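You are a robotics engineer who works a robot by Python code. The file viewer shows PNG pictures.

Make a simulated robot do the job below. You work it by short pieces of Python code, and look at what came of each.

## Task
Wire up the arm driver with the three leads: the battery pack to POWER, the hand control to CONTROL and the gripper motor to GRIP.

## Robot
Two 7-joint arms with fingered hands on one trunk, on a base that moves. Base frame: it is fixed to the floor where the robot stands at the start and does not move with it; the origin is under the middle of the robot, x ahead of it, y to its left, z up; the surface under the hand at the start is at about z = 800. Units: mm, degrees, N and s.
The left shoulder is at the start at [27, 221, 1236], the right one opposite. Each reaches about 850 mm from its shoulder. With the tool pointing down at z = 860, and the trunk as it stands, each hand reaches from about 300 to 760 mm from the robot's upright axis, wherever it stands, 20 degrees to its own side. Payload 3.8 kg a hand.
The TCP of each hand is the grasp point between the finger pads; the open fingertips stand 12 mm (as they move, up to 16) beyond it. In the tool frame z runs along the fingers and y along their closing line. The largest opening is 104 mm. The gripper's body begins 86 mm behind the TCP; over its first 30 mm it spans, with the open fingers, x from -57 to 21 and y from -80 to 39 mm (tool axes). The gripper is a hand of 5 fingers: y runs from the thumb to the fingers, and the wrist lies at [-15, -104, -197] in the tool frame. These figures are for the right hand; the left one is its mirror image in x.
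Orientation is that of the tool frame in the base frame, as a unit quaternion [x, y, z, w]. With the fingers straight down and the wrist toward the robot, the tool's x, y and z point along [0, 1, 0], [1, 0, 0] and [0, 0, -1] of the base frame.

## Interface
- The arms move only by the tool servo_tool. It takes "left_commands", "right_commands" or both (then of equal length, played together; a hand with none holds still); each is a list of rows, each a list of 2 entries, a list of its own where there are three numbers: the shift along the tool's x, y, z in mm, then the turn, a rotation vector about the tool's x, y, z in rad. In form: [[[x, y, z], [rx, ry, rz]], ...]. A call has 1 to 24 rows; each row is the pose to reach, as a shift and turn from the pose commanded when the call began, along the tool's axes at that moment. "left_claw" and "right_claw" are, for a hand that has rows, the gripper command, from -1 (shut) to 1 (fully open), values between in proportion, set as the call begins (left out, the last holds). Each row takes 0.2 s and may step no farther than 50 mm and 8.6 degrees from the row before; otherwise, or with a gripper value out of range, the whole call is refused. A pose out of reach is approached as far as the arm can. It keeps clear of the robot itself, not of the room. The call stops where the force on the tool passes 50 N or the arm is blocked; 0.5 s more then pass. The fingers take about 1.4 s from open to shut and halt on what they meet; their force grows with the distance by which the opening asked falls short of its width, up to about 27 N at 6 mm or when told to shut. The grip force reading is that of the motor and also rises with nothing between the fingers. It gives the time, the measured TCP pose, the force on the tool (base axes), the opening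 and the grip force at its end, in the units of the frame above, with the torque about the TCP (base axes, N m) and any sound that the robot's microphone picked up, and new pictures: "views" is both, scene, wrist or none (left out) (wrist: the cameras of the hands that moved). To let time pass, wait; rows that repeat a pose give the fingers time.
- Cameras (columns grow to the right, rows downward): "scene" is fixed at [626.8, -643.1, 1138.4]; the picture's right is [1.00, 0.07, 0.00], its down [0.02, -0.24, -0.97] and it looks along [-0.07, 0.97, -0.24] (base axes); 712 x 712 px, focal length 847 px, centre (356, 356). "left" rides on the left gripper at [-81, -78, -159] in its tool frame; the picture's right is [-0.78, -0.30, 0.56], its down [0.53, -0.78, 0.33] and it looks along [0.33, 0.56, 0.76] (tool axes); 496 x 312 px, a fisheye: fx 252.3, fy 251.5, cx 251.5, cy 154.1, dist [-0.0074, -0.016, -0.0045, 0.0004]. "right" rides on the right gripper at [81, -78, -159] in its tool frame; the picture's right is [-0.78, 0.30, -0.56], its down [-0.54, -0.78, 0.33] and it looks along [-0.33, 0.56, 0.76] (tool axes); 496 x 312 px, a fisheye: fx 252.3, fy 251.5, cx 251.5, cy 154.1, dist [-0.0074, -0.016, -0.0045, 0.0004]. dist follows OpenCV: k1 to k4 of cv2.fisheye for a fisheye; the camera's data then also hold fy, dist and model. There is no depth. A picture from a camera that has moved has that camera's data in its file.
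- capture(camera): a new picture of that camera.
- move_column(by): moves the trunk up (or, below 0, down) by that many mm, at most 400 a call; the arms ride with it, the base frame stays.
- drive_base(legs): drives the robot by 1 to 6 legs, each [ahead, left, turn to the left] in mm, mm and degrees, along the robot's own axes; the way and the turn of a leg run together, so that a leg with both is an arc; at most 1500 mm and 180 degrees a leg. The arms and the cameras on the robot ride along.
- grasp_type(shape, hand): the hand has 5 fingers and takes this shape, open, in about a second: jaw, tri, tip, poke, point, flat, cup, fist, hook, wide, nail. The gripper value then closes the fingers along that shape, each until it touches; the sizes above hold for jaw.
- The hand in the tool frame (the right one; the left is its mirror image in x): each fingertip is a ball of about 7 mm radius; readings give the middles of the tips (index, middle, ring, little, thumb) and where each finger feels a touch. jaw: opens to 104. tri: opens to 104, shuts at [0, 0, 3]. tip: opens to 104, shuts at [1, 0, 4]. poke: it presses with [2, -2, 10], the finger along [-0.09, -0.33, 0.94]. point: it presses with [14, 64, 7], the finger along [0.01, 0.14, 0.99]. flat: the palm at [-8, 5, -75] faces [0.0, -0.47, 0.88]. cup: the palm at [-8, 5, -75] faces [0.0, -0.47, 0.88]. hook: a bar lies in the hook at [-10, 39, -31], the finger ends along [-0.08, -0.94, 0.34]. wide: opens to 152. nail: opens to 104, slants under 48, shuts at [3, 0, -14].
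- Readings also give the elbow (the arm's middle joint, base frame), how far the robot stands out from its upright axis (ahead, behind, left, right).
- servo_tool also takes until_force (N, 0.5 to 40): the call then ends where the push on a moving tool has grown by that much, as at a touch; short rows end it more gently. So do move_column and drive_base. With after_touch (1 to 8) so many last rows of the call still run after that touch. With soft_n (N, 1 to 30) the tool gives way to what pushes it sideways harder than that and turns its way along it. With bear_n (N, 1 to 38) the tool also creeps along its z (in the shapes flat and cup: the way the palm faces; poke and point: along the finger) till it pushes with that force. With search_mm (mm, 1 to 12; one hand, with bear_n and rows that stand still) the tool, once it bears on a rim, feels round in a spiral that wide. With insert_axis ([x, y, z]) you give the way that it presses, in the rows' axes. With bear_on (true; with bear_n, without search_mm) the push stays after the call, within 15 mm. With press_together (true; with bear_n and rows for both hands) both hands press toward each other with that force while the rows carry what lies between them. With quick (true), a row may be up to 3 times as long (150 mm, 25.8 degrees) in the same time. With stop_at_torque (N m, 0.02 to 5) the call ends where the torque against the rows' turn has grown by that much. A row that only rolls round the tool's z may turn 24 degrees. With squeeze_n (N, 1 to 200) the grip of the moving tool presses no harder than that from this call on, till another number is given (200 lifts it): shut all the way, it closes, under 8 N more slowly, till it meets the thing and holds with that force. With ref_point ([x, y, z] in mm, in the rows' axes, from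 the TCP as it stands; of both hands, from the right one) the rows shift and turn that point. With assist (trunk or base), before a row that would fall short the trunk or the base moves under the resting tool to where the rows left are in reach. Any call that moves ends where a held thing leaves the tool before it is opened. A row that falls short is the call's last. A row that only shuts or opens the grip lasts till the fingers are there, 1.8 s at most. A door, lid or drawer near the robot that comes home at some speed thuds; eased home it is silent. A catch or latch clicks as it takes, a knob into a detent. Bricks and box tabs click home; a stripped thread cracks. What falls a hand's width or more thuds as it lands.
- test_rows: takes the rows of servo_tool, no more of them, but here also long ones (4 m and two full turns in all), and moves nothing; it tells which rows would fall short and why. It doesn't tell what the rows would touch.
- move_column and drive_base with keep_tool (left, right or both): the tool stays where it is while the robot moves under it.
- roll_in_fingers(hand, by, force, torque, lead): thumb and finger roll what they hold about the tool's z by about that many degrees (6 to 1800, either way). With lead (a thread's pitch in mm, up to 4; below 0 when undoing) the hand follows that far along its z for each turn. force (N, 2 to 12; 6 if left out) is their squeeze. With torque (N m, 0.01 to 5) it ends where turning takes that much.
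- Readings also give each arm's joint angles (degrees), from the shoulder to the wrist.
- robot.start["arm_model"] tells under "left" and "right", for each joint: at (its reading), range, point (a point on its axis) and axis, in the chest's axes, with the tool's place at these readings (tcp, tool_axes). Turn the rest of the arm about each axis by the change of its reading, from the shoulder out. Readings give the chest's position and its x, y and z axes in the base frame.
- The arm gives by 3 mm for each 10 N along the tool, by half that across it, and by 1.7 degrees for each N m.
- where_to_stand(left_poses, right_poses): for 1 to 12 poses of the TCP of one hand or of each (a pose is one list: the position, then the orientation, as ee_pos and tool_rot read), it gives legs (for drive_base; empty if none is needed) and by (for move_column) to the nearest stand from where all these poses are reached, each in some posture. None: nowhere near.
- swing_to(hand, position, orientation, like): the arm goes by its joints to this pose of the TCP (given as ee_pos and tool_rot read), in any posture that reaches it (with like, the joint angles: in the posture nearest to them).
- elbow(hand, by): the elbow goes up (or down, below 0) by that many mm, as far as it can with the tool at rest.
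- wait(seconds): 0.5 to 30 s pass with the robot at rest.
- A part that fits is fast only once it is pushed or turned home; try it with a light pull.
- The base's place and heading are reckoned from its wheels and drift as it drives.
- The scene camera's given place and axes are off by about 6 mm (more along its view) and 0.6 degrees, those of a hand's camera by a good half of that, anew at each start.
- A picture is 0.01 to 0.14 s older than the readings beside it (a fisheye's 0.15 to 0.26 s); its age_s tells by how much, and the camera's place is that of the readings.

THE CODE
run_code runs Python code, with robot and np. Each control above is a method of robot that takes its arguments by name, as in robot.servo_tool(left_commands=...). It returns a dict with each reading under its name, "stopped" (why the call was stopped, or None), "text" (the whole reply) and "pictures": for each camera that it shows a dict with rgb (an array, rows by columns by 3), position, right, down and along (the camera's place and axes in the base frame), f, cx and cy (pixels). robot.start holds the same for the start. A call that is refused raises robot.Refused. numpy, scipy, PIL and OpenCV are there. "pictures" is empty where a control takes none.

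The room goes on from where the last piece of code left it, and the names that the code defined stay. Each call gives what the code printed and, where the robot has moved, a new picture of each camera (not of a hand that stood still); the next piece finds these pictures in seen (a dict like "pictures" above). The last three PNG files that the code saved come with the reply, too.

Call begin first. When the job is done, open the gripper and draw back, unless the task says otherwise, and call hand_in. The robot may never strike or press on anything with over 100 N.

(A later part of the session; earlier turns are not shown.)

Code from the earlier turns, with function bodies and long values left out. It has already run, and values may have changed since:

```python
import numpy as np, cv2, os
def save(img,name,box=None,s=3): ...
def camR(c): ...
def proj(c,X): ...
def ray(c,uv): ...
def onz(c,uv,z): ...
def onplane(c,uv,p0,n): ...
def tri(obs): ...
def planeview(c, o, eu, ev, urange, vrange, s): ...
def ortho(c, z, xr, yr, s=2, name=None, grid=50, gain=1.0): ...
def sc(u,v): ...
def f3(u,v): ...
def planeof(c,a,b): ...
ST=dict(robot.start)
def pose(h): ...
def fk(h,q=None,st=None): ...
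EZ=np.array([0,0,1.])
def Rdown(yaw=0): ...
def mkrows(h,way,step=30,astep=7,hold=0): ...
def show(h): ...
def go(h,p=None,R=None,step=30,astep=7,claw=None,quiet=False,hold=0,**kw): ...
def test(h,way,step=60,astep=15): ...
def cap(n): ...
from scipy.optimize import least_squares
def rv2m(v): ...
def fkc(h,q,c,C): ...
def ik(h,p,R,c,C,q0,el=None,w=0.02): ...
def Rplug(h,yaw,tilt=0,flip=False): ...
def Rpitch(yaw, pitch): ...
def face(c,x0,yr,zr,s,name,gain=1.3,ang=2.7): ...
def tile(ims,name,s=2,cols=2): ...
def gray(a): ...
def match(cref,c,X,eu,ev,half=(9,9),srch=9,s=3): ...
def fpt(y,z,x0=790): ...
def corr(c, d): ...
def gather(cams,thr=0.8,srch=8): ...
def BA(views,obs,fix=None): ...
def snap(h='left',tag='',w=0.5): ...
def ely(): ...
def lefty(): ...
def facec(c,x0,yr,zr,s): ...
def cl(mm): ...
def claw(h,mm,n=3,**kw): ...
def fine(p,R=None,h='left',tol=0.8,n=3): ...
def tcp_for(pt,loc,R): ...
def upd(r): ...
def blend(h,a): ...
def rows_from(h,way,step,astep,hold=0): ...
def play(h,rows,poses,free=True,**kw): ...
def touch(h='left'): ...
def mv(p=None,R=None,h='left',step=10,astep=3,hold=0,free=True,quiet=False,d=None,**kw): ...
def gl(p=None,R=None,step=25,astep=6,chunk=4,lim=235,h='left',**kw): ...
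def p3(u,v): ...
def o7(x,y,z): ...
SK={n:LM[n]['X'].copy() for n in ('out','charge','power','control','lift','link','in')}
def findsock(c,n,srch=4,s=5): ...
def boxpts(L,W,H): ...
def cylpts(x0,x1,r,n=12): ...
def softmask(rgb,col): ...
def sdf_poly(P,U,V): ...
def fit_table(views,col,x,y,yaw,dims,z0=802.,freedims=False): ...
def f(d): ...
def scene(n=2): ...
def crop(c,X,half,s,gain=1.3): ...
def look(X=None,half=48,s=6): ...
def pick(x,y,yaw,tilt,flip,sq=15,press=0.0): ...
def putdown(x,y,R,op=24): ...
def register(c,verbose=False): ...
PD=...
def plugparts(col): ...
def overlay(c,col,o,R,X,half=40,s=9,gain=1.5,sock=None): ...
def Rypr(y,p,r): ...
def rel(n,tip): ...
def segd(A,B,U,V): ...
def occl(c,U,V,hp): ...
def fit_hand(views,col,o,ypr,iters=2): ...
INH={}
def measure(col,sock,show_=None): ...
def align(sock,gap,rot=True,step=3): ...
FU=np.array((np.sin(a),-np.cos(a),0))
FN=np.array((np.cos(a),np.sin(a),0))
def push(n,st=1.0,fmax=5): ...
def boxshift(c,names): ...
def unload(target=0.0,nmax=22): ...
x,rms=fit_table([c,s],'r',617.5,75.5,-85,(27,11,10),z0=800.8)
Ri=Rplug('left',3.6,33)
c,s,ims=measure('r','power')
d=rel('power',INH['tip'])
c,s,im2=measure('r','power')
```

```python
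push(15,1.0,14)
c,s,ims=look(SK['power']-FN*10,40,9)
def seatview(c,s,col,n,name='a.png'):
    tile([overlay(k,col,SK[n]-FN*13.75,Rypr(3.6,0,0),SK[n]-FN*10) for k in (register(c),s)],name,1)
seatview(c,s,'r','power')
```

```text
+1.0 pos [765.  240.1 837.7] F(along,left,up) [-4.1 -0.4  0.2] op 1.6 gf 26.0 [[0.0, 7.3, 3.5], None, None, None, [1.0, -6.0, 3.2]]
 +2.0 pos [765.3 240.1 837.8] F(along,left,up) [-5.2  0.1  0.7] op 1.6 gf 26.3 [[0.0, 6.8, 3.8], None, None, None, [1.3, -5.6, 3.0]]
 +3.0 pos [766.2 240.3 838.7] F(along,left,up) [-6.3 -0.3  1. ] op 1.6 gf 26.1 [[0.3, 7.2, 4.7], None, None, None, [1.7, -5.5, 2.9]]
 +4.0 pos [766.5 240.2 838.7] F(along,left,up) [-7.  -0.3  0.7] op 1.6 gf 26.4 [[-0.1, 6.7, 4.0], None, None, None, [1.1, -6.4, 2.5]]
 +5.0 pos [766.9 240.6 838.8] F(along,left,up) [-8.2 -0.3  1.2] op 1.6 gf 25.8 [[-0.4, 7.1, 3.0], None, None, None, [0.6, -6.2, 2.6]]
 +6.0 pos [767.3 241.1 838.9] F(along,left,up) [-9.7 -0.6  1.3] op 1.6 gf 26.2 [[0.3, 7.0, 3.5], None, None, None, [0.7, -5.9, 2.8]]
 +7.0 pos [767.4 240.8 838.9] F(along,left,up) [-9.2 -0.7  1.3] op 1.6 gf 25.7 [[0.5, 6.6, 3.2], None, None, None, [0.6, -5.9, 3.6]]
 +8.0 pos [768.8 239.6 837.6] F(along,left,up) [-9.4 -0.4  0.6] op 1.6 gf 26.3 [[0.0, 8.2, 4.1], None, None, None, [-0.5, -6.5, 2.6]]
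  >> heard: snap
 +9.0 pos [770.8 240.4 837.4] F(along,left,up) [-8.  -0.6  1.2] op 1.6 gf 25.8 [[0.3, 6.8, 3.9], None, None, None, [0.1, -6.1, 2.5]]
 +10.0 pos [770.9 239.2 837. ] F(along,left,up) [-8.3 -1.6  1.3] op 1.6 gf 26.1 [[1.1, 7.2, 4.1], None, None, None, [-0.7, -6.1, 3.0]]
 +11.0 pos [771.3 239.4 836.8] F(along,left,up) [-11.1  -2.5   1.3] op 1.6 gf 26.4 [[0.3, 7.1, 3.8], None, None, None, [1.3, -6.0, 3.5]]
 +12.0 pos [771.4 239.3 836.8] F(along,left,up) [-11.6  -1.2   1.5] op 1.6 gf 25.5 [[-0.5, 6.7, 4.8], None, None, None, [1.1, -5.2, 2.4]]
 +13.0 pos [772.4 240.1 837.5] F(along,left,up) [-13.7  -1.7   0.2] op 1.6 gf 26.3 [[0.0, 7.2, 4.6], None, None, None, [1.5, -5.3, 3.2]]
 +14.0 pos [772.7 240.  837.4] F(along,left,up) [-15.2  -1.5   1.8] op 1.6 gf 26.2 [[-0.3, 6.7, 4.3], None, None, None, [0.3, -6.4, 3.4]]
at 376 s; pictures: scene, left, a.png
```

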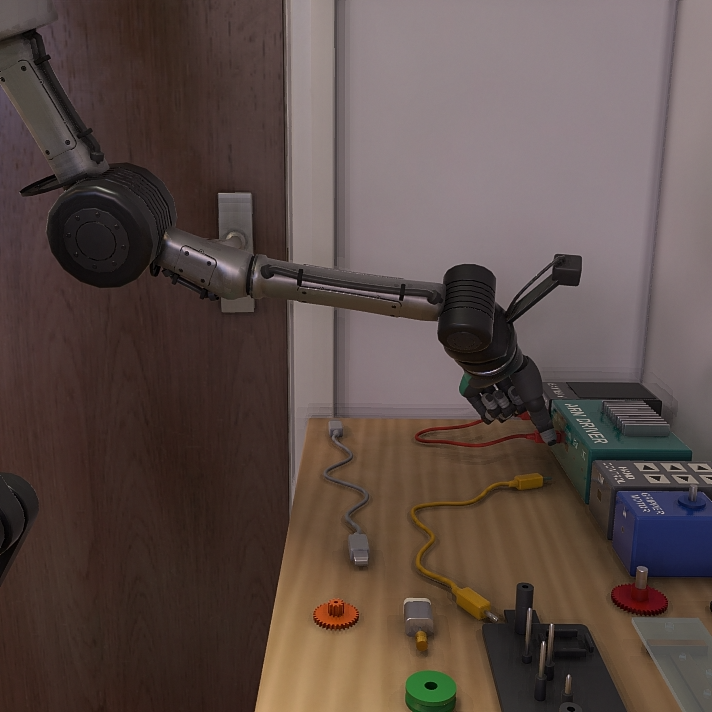

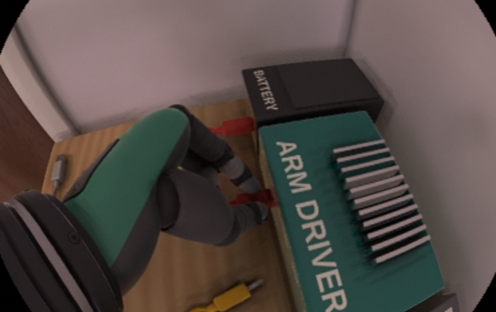

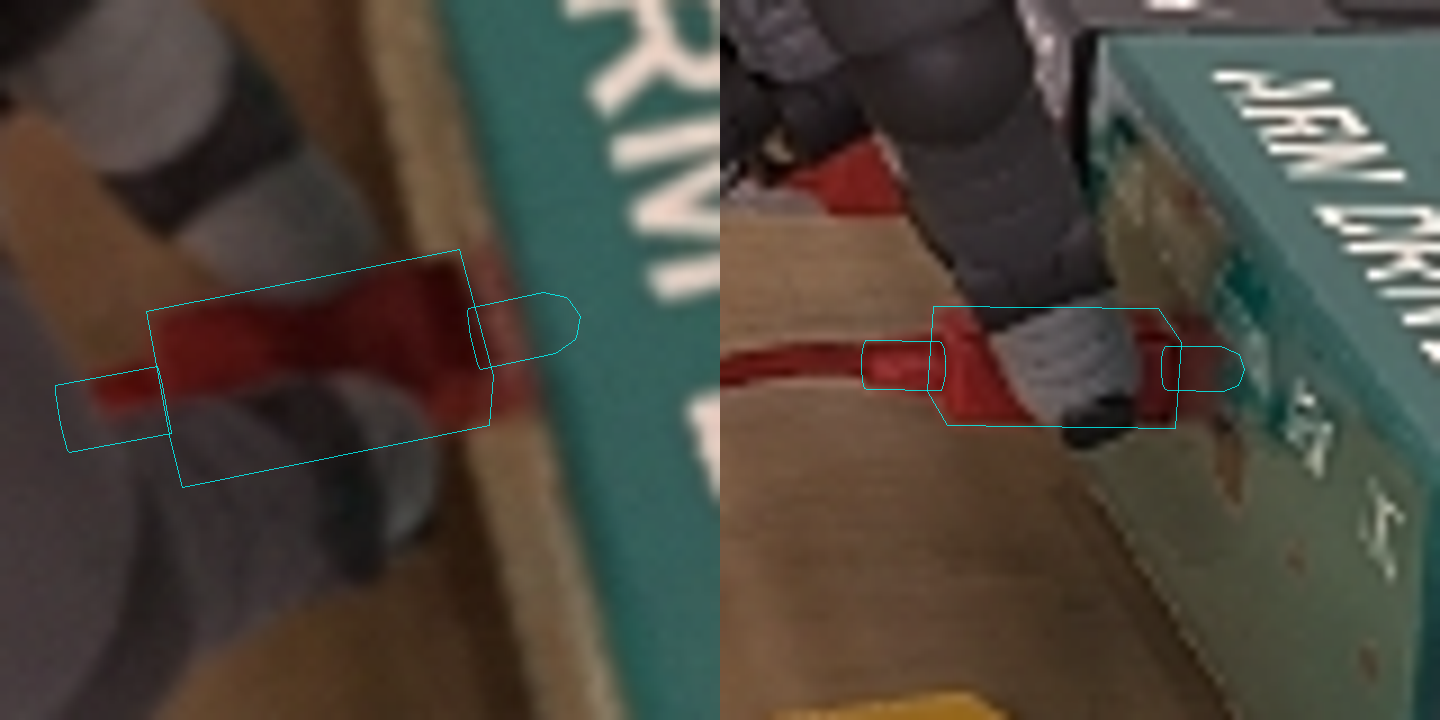

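```python
mv(d=-FN*5,step=1,hold=2,free=False); unload(1.5)
mv(d=FN*1.2,hold=2,free=False)
claw('left',15); claw('left',23)
blend('left',0.5)
mv(d=-FN*6+EZ*30,step=5,until_force=3)
c,s,ims=look(SK['power']-FN*10,40,9); seatview(c,s,'r','power')
gl((700,230,900),None,chunk=3,lim=215)
gl((640,240,890),Rdown(10),chunk=3,lim=215)
claw('left',27)
Rg=Rplug('left',97,28,True)
gl((590,270,870),Rg,chunk=3,lim=205)
gl((543,303,840),Rg,chunk=2,step=15,lim=205)
c=snap(); s=scene()
ortho(c,811,(490,600),(260,370),7,'b.png',grid=10,gain=1.2)
```

```text
mv -> [770.4 240.1 837.6] err [-4.6 -0.2  0.9] 0.3 F [-8.2 -2.2 -0.6] el 110.5 op 1.7 touch [[-0.4, 7.2, 4.1], None, None, None, [-0.5, -5.5, 3.0]]
 -1 [770.4 240.  837.5] [-7.  -0.6 -0.9]
 -2 [770.2 239.9 837.4] [-5.6  0.1  0.6]
 -3 [770.  239.9 837.5] [-3.4  0.7 -1. ]
 -4 [769.9 240.  836.8] [-1.6  0.3 -0.3]
 -5 [766.  240.3 834.9] [-0.2  0.4 -1.8]
 -6 [768.4 240.6 837.1] [ 1.4  0.3 -1.1]
 -7 [769.3 239.4 837. ] [ 2.7  0.5 -1.6]
mv -> [769.5 239.4 837. ] err [ 0.3 -0.5  0.3] 0.2 F [ 2.5  0.3 -1.5] el 113.8 op 1.7 touch [[-0.3, 6.1, 4.2], None, None, None, [-1.3, -7.4, 4.4]]
claw 15 open 14.1 gf 0.0 tips [[-0.5, 14.5, 3.9], [8.2, -4.1, -47.7], [25.1, -7.1, -55.3], [35.7, -8.0, -62.3], [0.5, -15.9, 2.5]] []
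claw 23 open 20.4 gf 0.0 tips [[-0.2, 18.1, 4.2], [8.6, -4.1, -46.8], [25.1, -7.1, -55.3], [35.7, -8.0, -62.3], [0.6, -19.8, 3.1]] []
mv -> [762.4 239.3 867. ] err [-0.5  0.1 -0.5] 0.2 F [ 0.6 -0.3  0.2] el 113.2 op 20.4 touch None
left p [698.8 232.  900.3] elb [ 268.5  124.9 1051. ] q [ -0.5  15.3  -2.1  97.8 -29.3 -77.8 117.6] F [-0.6  0.2  0.2] open 20.4 gf 0.1
   err [-1.2  2.   0.3] 0.13 leftmost 273 touch None
   elbow lowered 244.3 -> 181.1
   elbow lowered 228.7 -> 166.4
   elbow lowered 221.5 -> 154.6
left p [640.2 239.5 890.3] elb [ 216.1  154.6 1060.6] q [-11.5  19.6  19.4 105.4  24.2 -62.2  -2.8] F [ 0.3  0.4 -1.1] open 20.5 gf 0.0
   err [ 0.2 -0.5  0.3] 0.24 leftmost 305 touch None
claw 27 open 24.5 gf 0.1 tips [[0.0, 19.4, 4.3], [8.6, -4.1, -46.8], [25.1, -7.1, -55.3], [35.7, -8.0, -62.3], [-0.4, -22.1, 2.2]] []
left p [591.4 270.2 870. ] elb [ 171.3  137.8 1063.7] q [-21.   16.8  12.7 111.4  -8.2 -56.1   0.3] F [-1.5 -0.6 -0.1] open 24.5 gf 0.0
   err [1.4 0.2 0. ] 0.18 leftmost 303 touch None
left p [543.5 302.6 839.1] elb [ 132.2  145.5 1079.4] q [-29.4  17.6  17.4 109.6  -4.8 -46.7   0.3] F [-1.1 -0.7 -0.5] open 24.5 gf 0.0
   err [ 0.5 -0.4 -0.9] 0.18 leftmost 335 touch None
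at 409 s; pictures: scene, left, a.png, b.png
```

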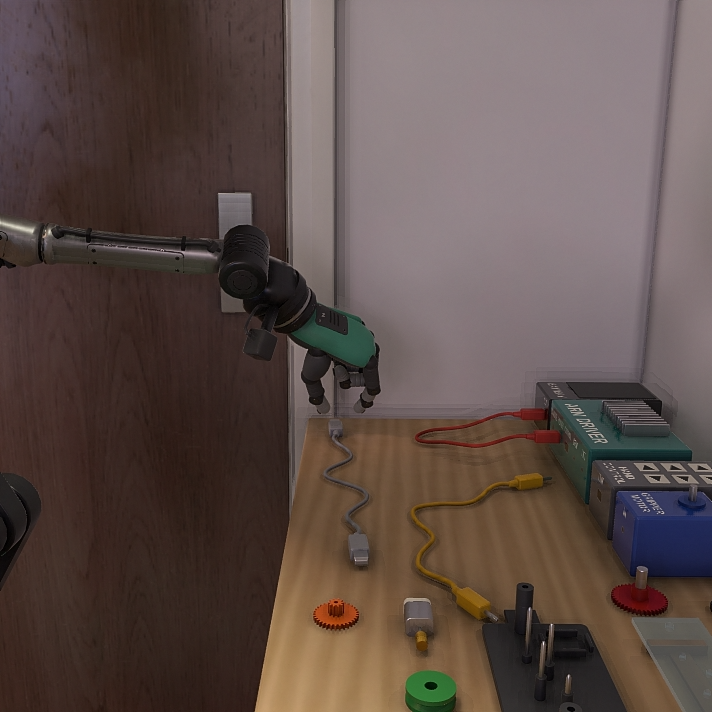

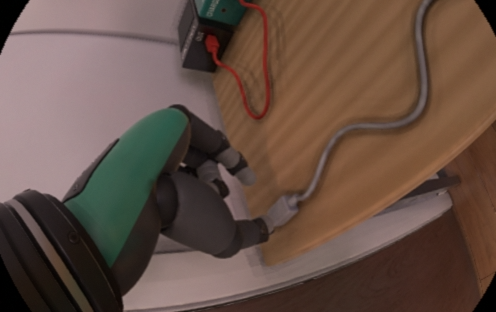

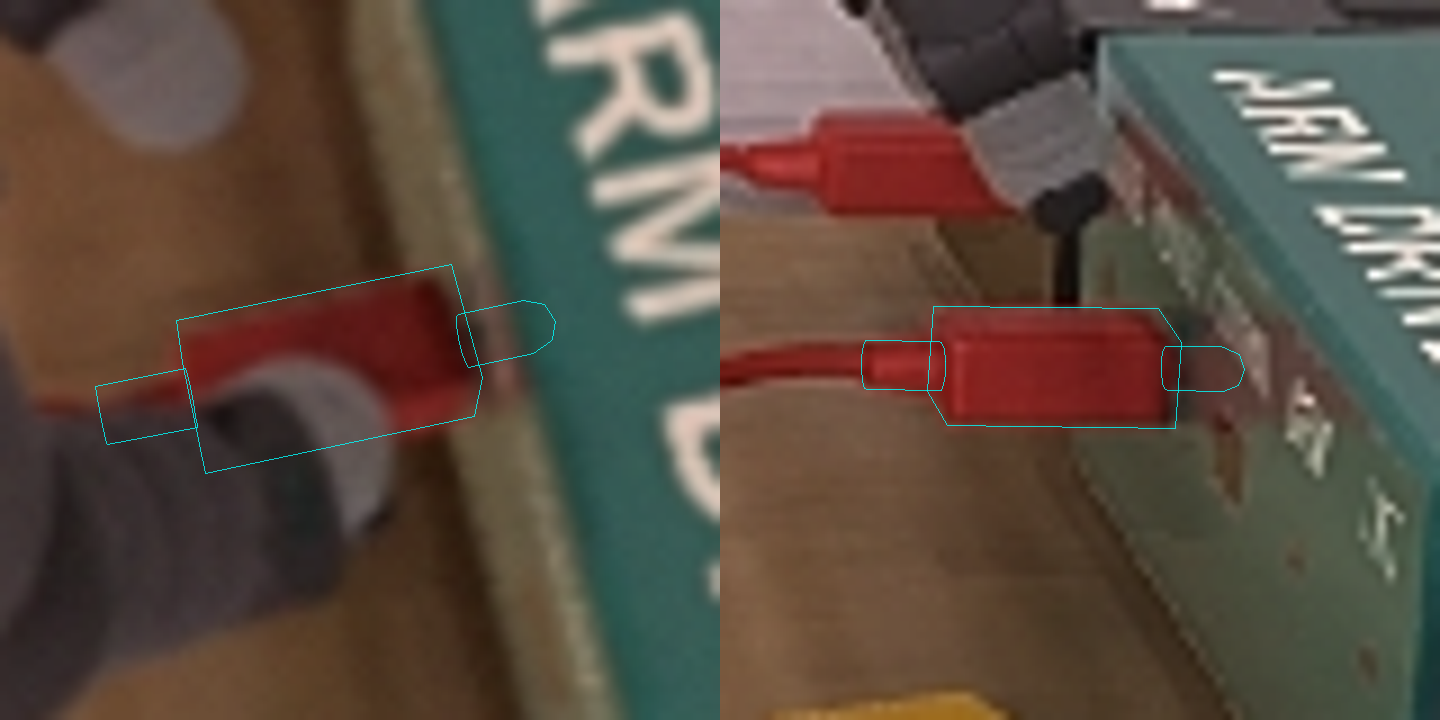

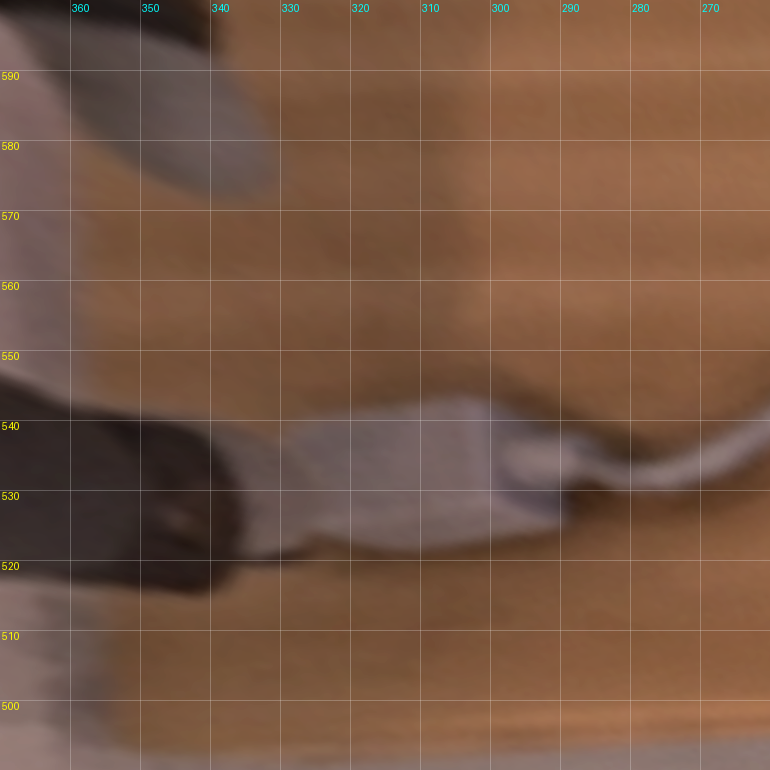

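```python
claw('left',28)
pick(534.7,313,97,28,True)
mv(d=(3,-8,22),step=5,hold=1)
c,s,ims=look(); print(ST['left_grasp_force'],touch())
gl((610,255,845),Rplug('left',70,28,True),step=12,astep=5,chunk=2,lim=205)
Rg=Rplug('left',15,28,True)
gl((700,200,840),Rg,step=12,astep=5,chunk=2,lim=215)
c,s,im2=look(); tile(ims+im2,'a.png',1)
```

```text
claw 28 open 25.9 gf 0.1 tips [[0.6, 20.8, 4.5], [8.6, -4.1, -46.8], [25.1, -7.1, -55.3], [35.7, -8.0, -62.3], [-0.4, -22.1, 2.2]] []
mv -> [535.7 311.  826.5] err [ 0.3 -0.3  0. ] 0.1 F [0.  0.8 0.2] el 144.7 op 25.9 touch None
mv -> [536.3 311.4 819.4] err [ 0.9  0.1 -0.1] 0.2 F [-0.2  0.4  0.1] el 144.1 op 25.9 touch None
STOPPED: stopped in row 9 (left hand): the force on the tool changed by as much as was asked; the commanded pose now lies on the row's line, as far along as the tool got
mv -> [535.7 309.9 812.5] err [ 0.3 -1.4  5. ] 0.2 F [-0.1 -0.8  0.9] el 142.6 op 26.0 touch [[-2.6, 23.4, 13.3], None, None, None, [-3.6, -24.9, 12.9]]
tips [[556.0, 315.0, 808.8], [513.7, 307.9, 810.4]]
claw None open 10.7 gf 13.5 tips [[-1.2, 11.9, 4.7], [8.3, -4.1, -51.1], [24.7, -7.3, -58.5], [34.0, -8.7, -64.6], [1.2, -12.5, 2.3]] [('left_touch', [[-2.2, 8.7, 5.4], None, None, None, [0.9, -8.5, 2.8]])]
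mv -> [538.7 302.  834.3] err [ 0.   0.1 -0.2] 0.3 F [-0.1 -0.8 -0.6] el 143.5 op 10.7 touch [[-1.3, 7.8, 4.3], None, None, None, [-0.6, -8.2, 2.8]]
6.8 [[-0.3, 8.0, 3.5], None, None, None, [-0.4, -8.3, 2.8]]
   elbow lowered 222.0 -> 155.5
left p [610.1 255.5 844.4] elb [ 163.8  155.5 1073.3] q [-22.5  19.8  15.5 105.1  20.7 -41.5 -36.7] F [-0.6  0.2 -0.6] open 10.7 gf 6.9
   err [ 0.1  0.5 -0.6] 0.23 leftmost 279 touch [[-2.2, 7.9, 3.9], None, None, None, [-0.1, -7.7, 2.6]]
   elbow lowered 223.3 -> 157.1
left p [700.  201.4 840.5] elb [ 283.6  209.  1088.4] q [   2.3   33.     3.4   76.5   74.6  -58.8 -109.2] F [-0.6  0.9  0.1] open 12.0 gf 6.7
   err [0.  1.4 0.5] 0.23 leftmost 342 touch [[-1.3, 7.8, 4.1], None, None, None, [-0.1, -8.2, 3.1]]
at 431 s; pictures: scene, left, a.png
```

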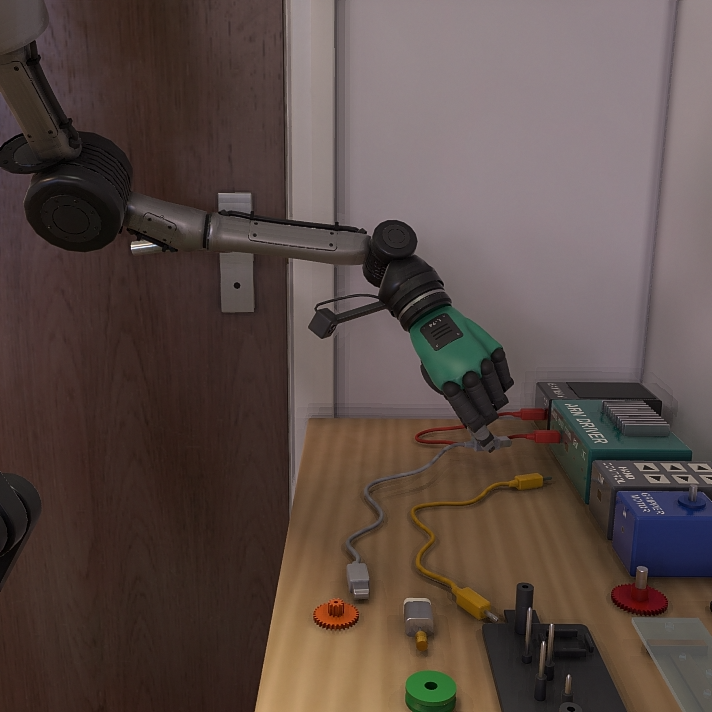

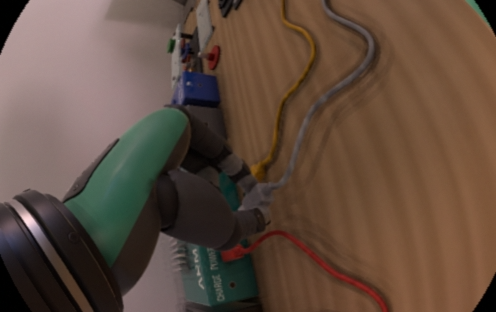

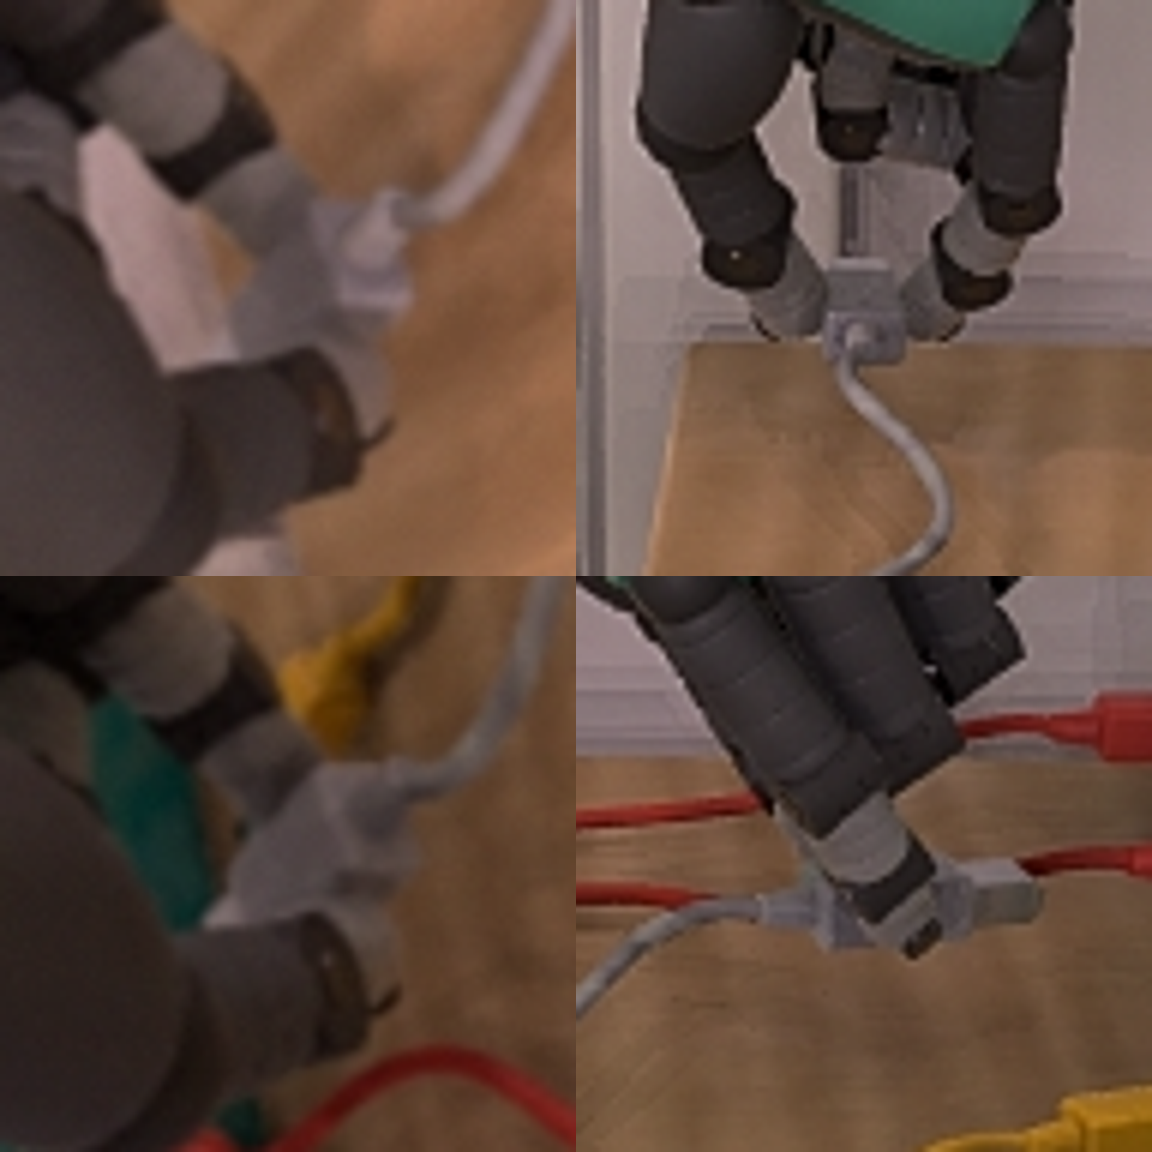

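```python
Rg=Rplug('left',12,28,True)
mv((722,204,835),Rg,step=5,astep=2)
putdown(722,204,Rg,op=27)
mv(d=(-3,0,45),step=8)
gl((700,200,890),Rdown(0),chunk=3,lim=215)
c=snap(); ortho(c,808,(500,820),(-120,340),3.2,'a.png',grid=20,gain=1.2)
gl((715,200,885),Rplug('left',-30,20),chunk=3,lim=215)
gl((720,200,850),Rplug('left',12,35),chunk=3,lim=215)
gl((720,193,838),Rplug('left',12,35),chunk=3,lim=215)
c=snap(); s=scene()
ortho(c,811,(680,770),(160,250),8,'b.png',grid=10,gain=1.3)
tile([crop(c,(725,205,806),48,8),crop(s,(725,205,806),48,8)],'c.png',1)
```

```text
mv -> [721.6 204.1 836.2] err [-0.4  0.1  1.2] 0.4 F [-0.7 -0.3 -0.1] el 203.8 op 9.3 touch [[-1.4, 8.0, 3.5], None, None, None, [-0.2, -7.7, 3.3]]
mv -> [722.6 202.4 821.6] err [ 0.6 -1.6  0.6] 0.2 F [ 0.4  0.  -0.3] el 200.2 op 11.4 touch [[-0.5, 7.2, 3.5], None, None, None, [0.0, -8.3, 3.5]]
STOPPED: stopped in row 12 (left hand): the force on the tool changed by as much as was asked; the commanded pose now lies on the row's line, as far along as the tool got
mv -> [721.7 203.5 813.7] err [-0.3 -0.5  4.7] 0.2 F [-0.8  0.4  0.9] el 196.2 op 11.5 touch [[-0.6, 8.6, 3.9], None, None, None, [0.5, -7.4, 2.9]]
claw 15 open 13.8 gf 0.1 tips [[-1.2, 15.2, 4.2], [7.5, -4.4, -49.5], [25.6, -6.8, -56.0], [36.2, -8.2, -62.5], [-0.2, -16.4, 2.9]] [('left_touch', [[-2.9, 14.5, 11.4], None, None, None, None])]
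claw 27 open 25.1 gf 0.2 tips [[-0.2, 20.7, 4.0], [7.8, -4.6, -47.1], [25.6, -6.8, -56.0], [35.8, -7.5, -62.6], [-0.1, -21.7, 2.7]] []
mv -> [717.1 202.3 858. ] err [-1.6 -1.2 -0.7] 0.2 F [-0.7  0.9  0.1] el 211.3 op 25.3 touch None
left p [699.6 199.4 890.3] elb [ 275.9  147.1 1057.4] q [  0.7  18.1  13.2  96.   25.1 -63.4 -11.9] F [ 0.1  0.3 -0.1] open 25.3 gf 0.1
   err [-0.4 -0.6  0.3] 0.41 leftmost 262 touch None
left p [714.7 199.3 884.8] elb [ 269.   115.2 1049. ] q [ -1.1  12.1   7.5  98.3  -9.7 -62.7  65. ] F [ 0.7  0.1 -0.3] open 25.3 gf 0.1
   err [-0.3 -0.7 -0.2] 0.1 leftmost 265 touch None
left p [719.6 200.2 850.3] elb [ 296.3  108.  1049.2] q [  4.8  12.7  -8.9  84.3 -35.4 -74.4 130. ] F [-0.3  0.1  0.3] open 25.4 gf 0.1
   err [-0.4  0.2  0.3] 0.29 leftmost 243 touch None
left p [721.5 192.6 836.3] elb [ 298.   100.7 1048.1] q [  5.3  11.6  -9.7  81.7 -36.7 -73.2 131.8] F [0.3 0.7 0.1] open 25.4 gf 0.1
   err [ 1.5 -0.4 -1.7] 0.23 leftmost 235 touch None
at 454 s; pictures: scene, left, a.png, b.png, c.png
```

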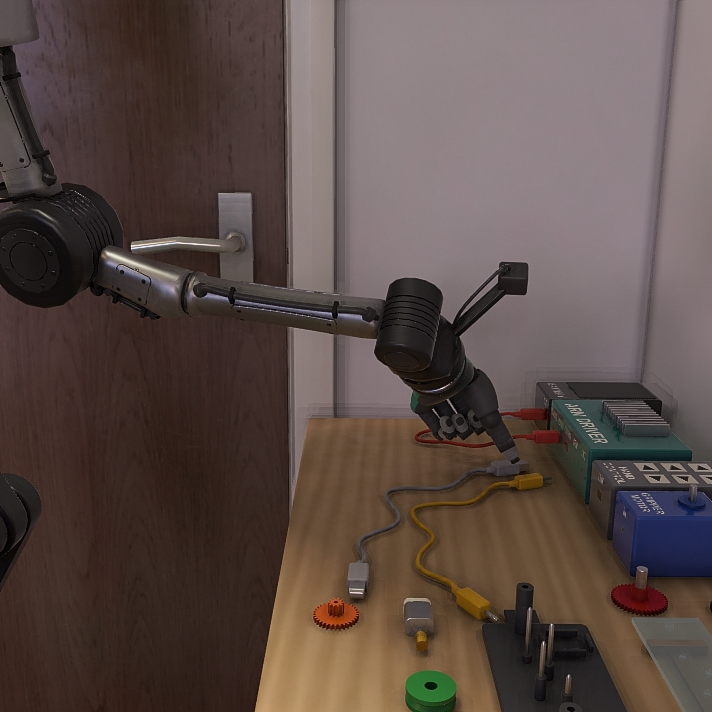

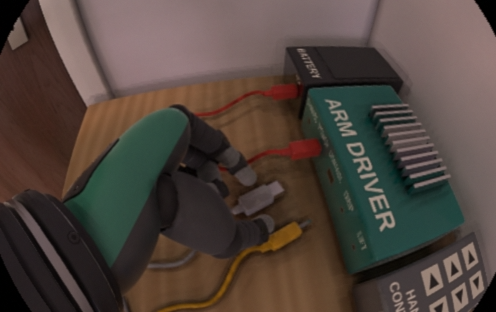

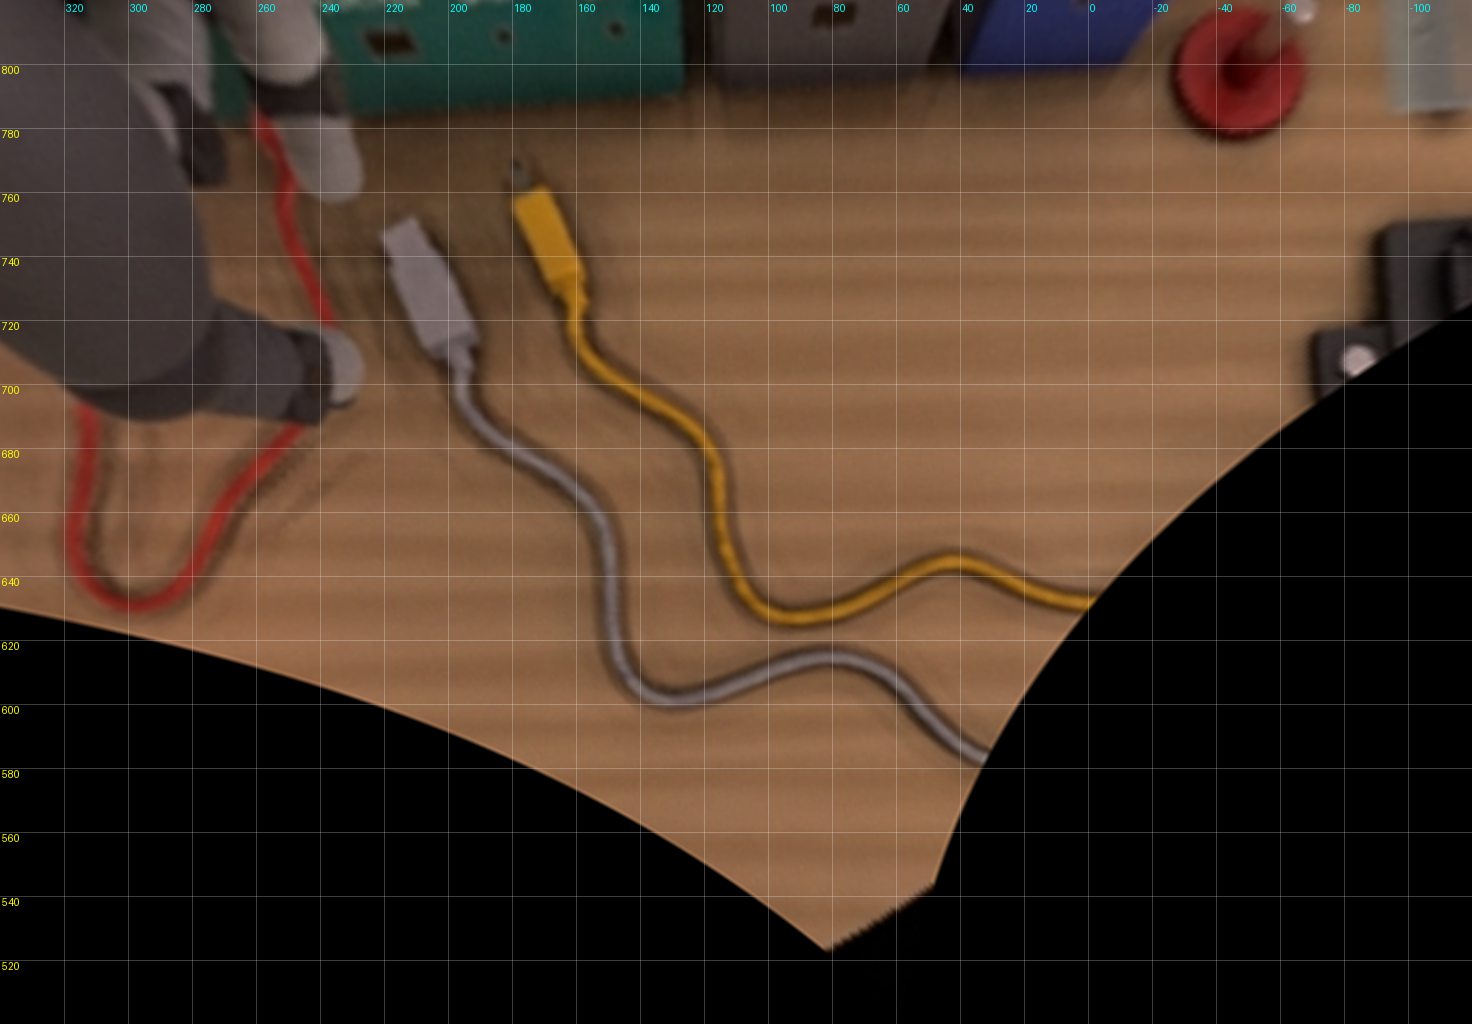

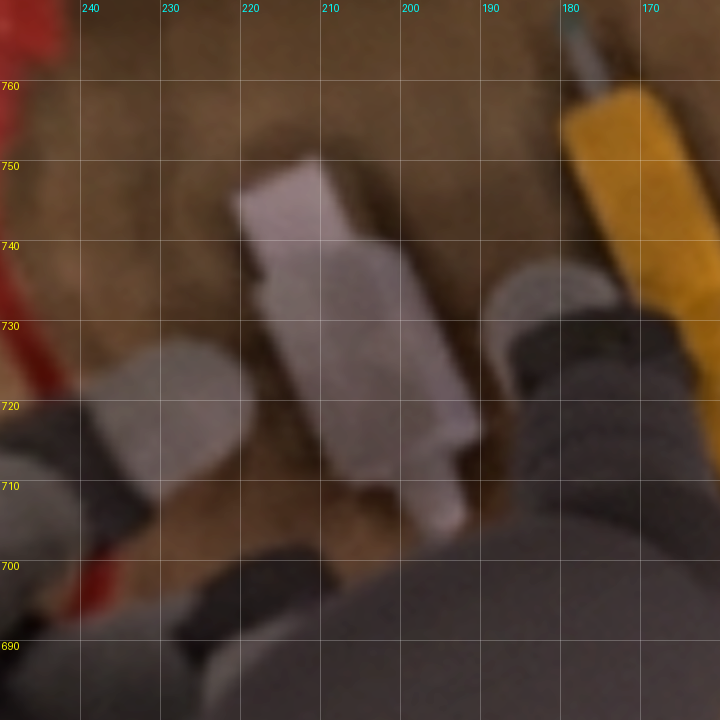

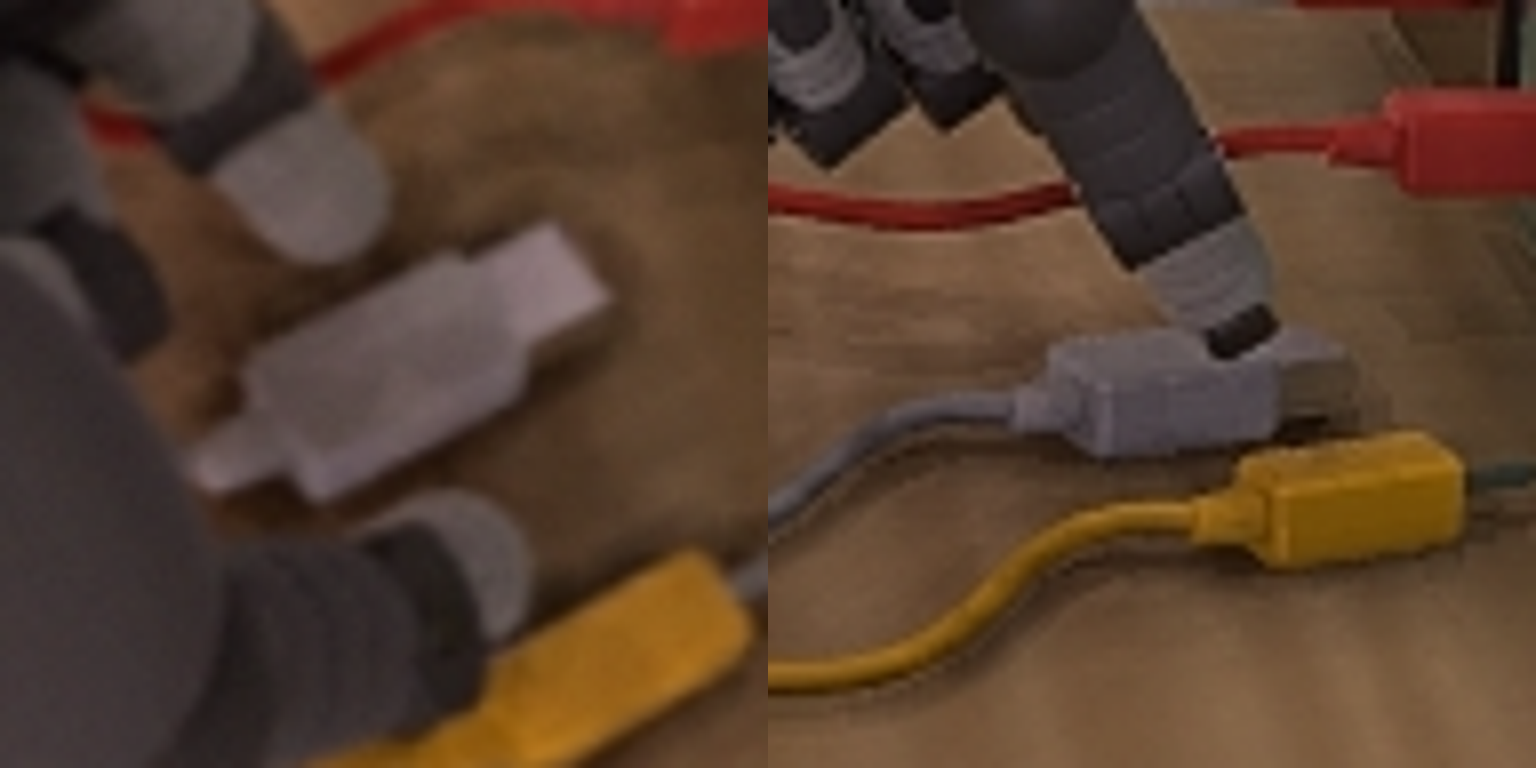

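```python
pick(722.6,205.5,22,35,False,sq=18,press=0.4)
mv(d=(0,0,22),step=5)
Ri=Rplug('left',3.6,35)
gl(tcp_for(SK['control']-FN*42,[0,0,8],Ri),Ri,step=8,astep=3,chunk=6,lim=215)
claw('left',2,n=3,squeeze_n=26)
PD['g'].update(L=27,W=15.6,H=11,tip=11.5)
c=register(snap(),True); s=scene(4); p,R=pose('left')
o=p+R.apply([0,0,8]); Rp=Rypr(3.6,0,0)
ims=[overlay(k,'g',o,Rp,o+[10,0,0],sock='control',gain=1.7) for k in (c,s)]; tile(ims,'a.png',1); print(o,[i.info for i in ims])
tile([crop(k,o+[10,0,0],40,9,1.7) for k in (c,s)],'b.png',1)
```

```text
mv -> [722.1 206.5 826.5] err [ 1.   1.1 -0.2] 0.5 F [ 0.   0.3 -0.4] el 97.8 op 25.4 touch None
mv -> [721.5 204.2 819.6] err [ 0.4 -1.2 -0.1] 0.3 F [-0.1  0.1  0.4] el 100.3 op 25.4 touch None
STOPPED: stopped in row 9 (left hand): the force on the tool changed by as much as was asked; the commanded pose now lies on the row's line, as far along as the tool got
mv -> [720.4 205.1 813.7] err [-0.7 -0.3  6. ] 0.4 F [ 0.  -0.5  0.6] el 100.7 op 24.9 touch [None, None, None, None, [5.8, -23.0, 11.7]]
tips [[714.9, 225.2, 810.5], [730.2, 186.4, 811.3]]
mv -> [720.5 205.  811.7] err [ 0.1 -0.1 -1.6] 0.3 F [0.7 0.2 0.8] el 100.7 op 27.7 touch None
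claw None open 7.2 gf 7.9 tips [[-1.4, 9.9, 5.6], [7.7, -4.2, -57.3], [24.5, -5.2, -63.9], [36.0, -7.2, -69.1], [-0.8, -15.2, 3.2]] [('left_touch', [[-1.1, 6.1, 4.8], None, None, None, [-0.5, -11.3, 4.9]])]
mv -> [720.2 204.7 836.1] err [-0.2 -0.4  0.8] 0.2 F [ 0.2  0.  -0.1] el 101.9 op 6.0 touch [[-0.8, 5.8, 4.9], None, None, None, [-0.6, -9.3, 3.6]]
left p [742.2 207.3 835.3] elb [ 303.9  134.5 1059.6] q [  7.   18.5 -13.1  79.6 -29.1 -66.6 128.6] F [-0.6  0.3  0.4] open 5.8 gf 8.4
   err [-0.5  0.5 -0.9] 0.15 leftmost 246 touch [[-0.2, 6.2, 5.0], None, None, None, [0.5, -9.4, 2.8]]
claw 2 open 5.4 gf 11.8 tips [[-7.5, 8.7, 4.6], [8.4, -2.8, -58.9], [25.0, -5.1, -65.9], [37.1, -4.7, -71.1], [1.2, -15.4, 2.6]] [('left_touch', [[-5.5, 4.7, 4.6], None, None, None, [-0.7, -10.3, 3.1]])]
reg ['b1', 'b2', 'b3', 'b4', 'b5', 'arm', 'dri', 'ver', 'batt'] [0.3 0.1 0.4] res 0.05
[746.7 207.6 828.8] [{'o': (229, 158, 9)}, {'o': (495, 407, 9)}]
at 468 s; pictures: scene, left, a.png, b.png
```

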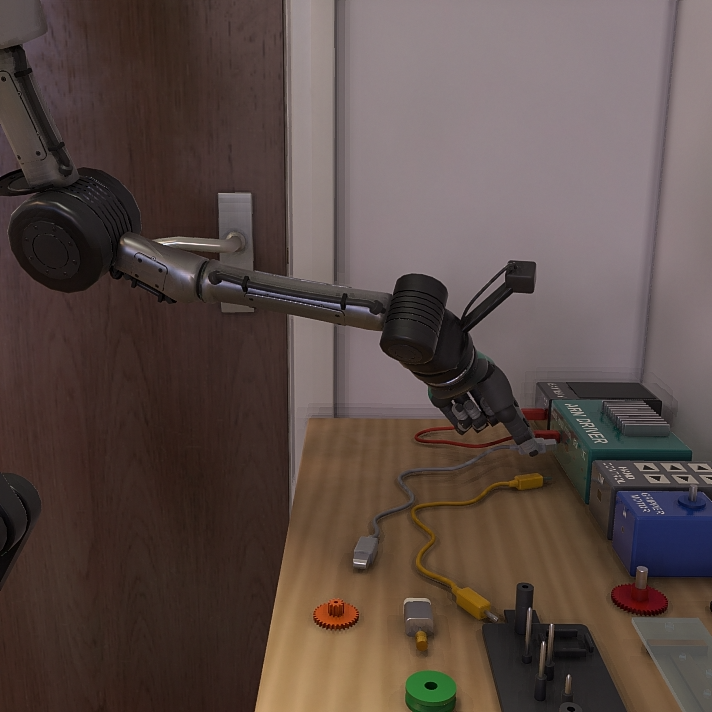

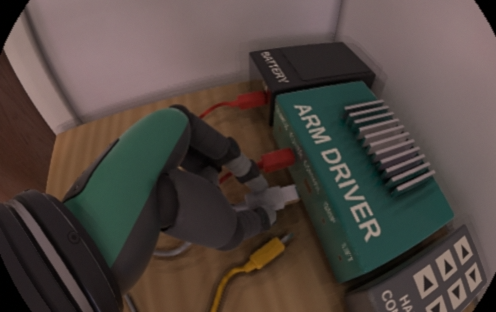

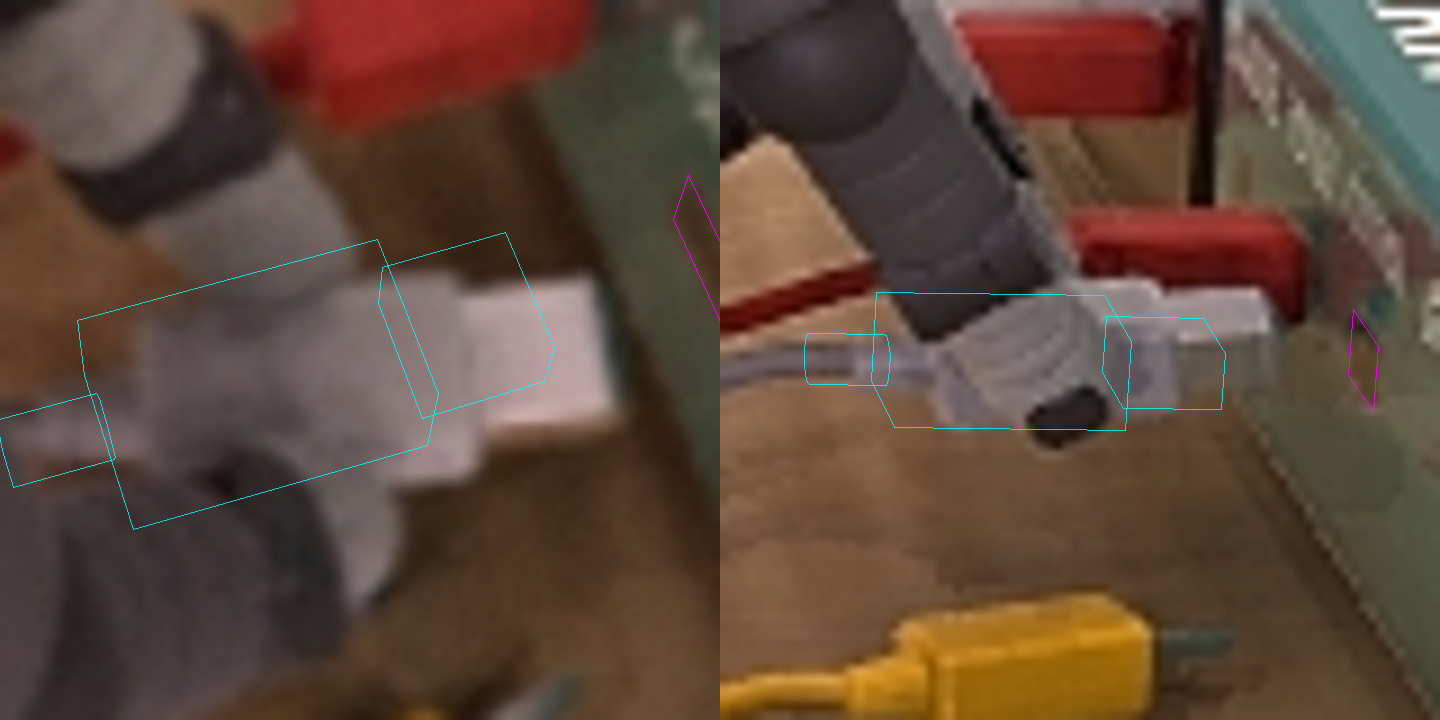

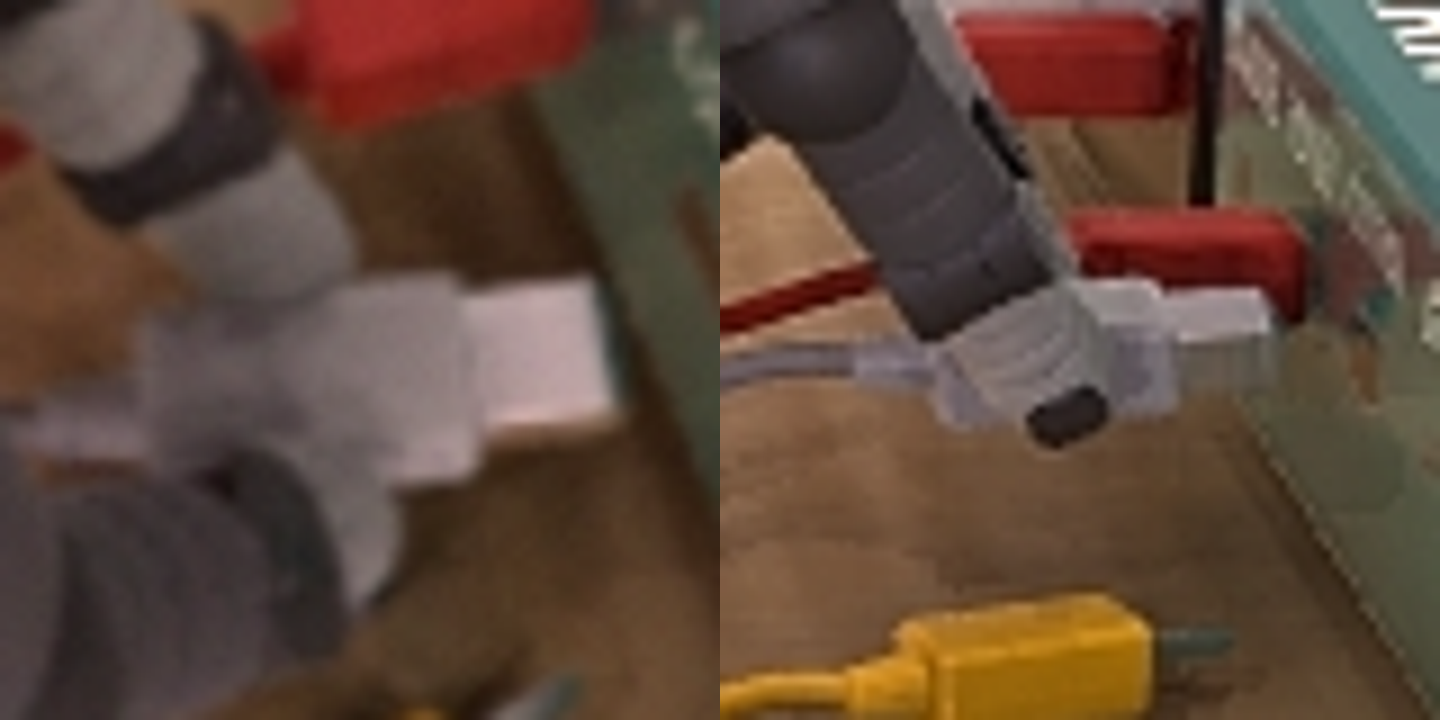

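```python
PD['g'].update(TW=11.7,TH=7.2)
def gpt(name):
    d=PD['g']; k,sx,sy,sz=name[0],name[1],name[2],name[3]
    y={'l':1,'r':-1,'c':0}[sy]; z={'t':1,'b':-1,'c':0}[sz]
    if k=='T': return np.array([d['L']/2+(d['tip'] if sx=='f' else 0),y*d['TW']/2,z*d['TH']/2])
    if k=='B': return np.array([d['L']/2*(1 if sx=='f' else -1),y*d['W']/2,z*d['H']/2])
    if k=='S': return np.array([-d['L']/2-9,0,0])
def plugparts(col):
    d=PD[col]
    if d['r']:
        tp=np.vstack([cylpts(d['L']/2,d['L']/2+d['tip']-d['r'],d['r']),cylpts(d['L']/2+d['tip']-0.3*d['r'],d['L']/2+d['tip']-0.3*d['r'],0.7*d['r']),[[d['L']/2+d['tip'],0,0]]])
    else: tp=boxpts(d['tip'],d['TW'],d['TH'])+[d['L']/2+d['tip']/2,0,0]
    return [boxpts(d['L'],d['W'],d['H']),cylpts(-d['L']/2-9,-d['L']/2,3.0),tp]
def fit_pts(sets,o,ypr=(3.6,0,0)):
    obs=[]
    for cam,info,xoff,pts in sets:
        u0,v0,sc_=info
        for n,(u,v) in pts.items(): obs.append((cam,gpt(n),np.array([(u-xoff)/sc_-.5+u0,v/sc_-.5+v0])))
    def f(x): 
        R=Rypr(*x[3:]); return np.concatenate([proj(k,R.apply(X)+x[:3])-uv for k,X,uv in obs])
    s_=least_squares(f,list(o)+list(ypr),loss='soft_l1',f_scale=0.7); x=s_.x; R=Rypr(*x[3:]); tip=x[:3]+R.apply(gpt('Tfcc'))
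    print('centre',x[:3],'ypr',x[3:],'tip',tip,'res',s_.fun.round(1).tolist())
    return x[:3],R,tip
o2,Rp,tip=fit_pts([(c,(229,158,9),0,dict(Tflt=(594,275),Tfrt=(614,410),Tblt=(466,295),Tbrt=(484,428),Bflt=(457,268),Bblt=(138,312))),
 (s,(495,407,9),720,dict(Tflt=(1258,288),Tfrt=(1272,333),Tfrb=(1270,385),Bfrt=(1172,337),Bfrb=(1172,416),Bbrb=(943,431),Bflt=(1157,277),Sbcc=(853,366)))],o)
tile([overlay(k,'g',o2,Rp,o+[10,0,0],sock='control',gain=1.7) for k in (c,s)],'a.png',1)
print(ST['left_fingertips'],ST['left_grasp_force'])
```

```text
centre [751.3 204.1 831.3] ypr [-8.7  9.5  8.3] tip [775.7 200.3 835.4] res [0.5, -0.2, 0.9, -0.5, -0.2, 0.1, 0.1, -0.0, 0.3, -0.1, 0.6, 0.4, 0.2, -0.1, -1.1, 0.1, -0.2, 0.5, -1.5, -0.3, -0.4, 0.3, -1.1, 0.3, 0.1, -0.6, -0.2, 0.0]
[[-7.5, 8.7, 4.6], [8.4, -2.8, -58.9], [25.0, -5.1, -65.9], [37.1, -4.7, -71.1], [-2.0, -16.8, 4.0]] 11.7
at 468 s; pictures: a.png
```

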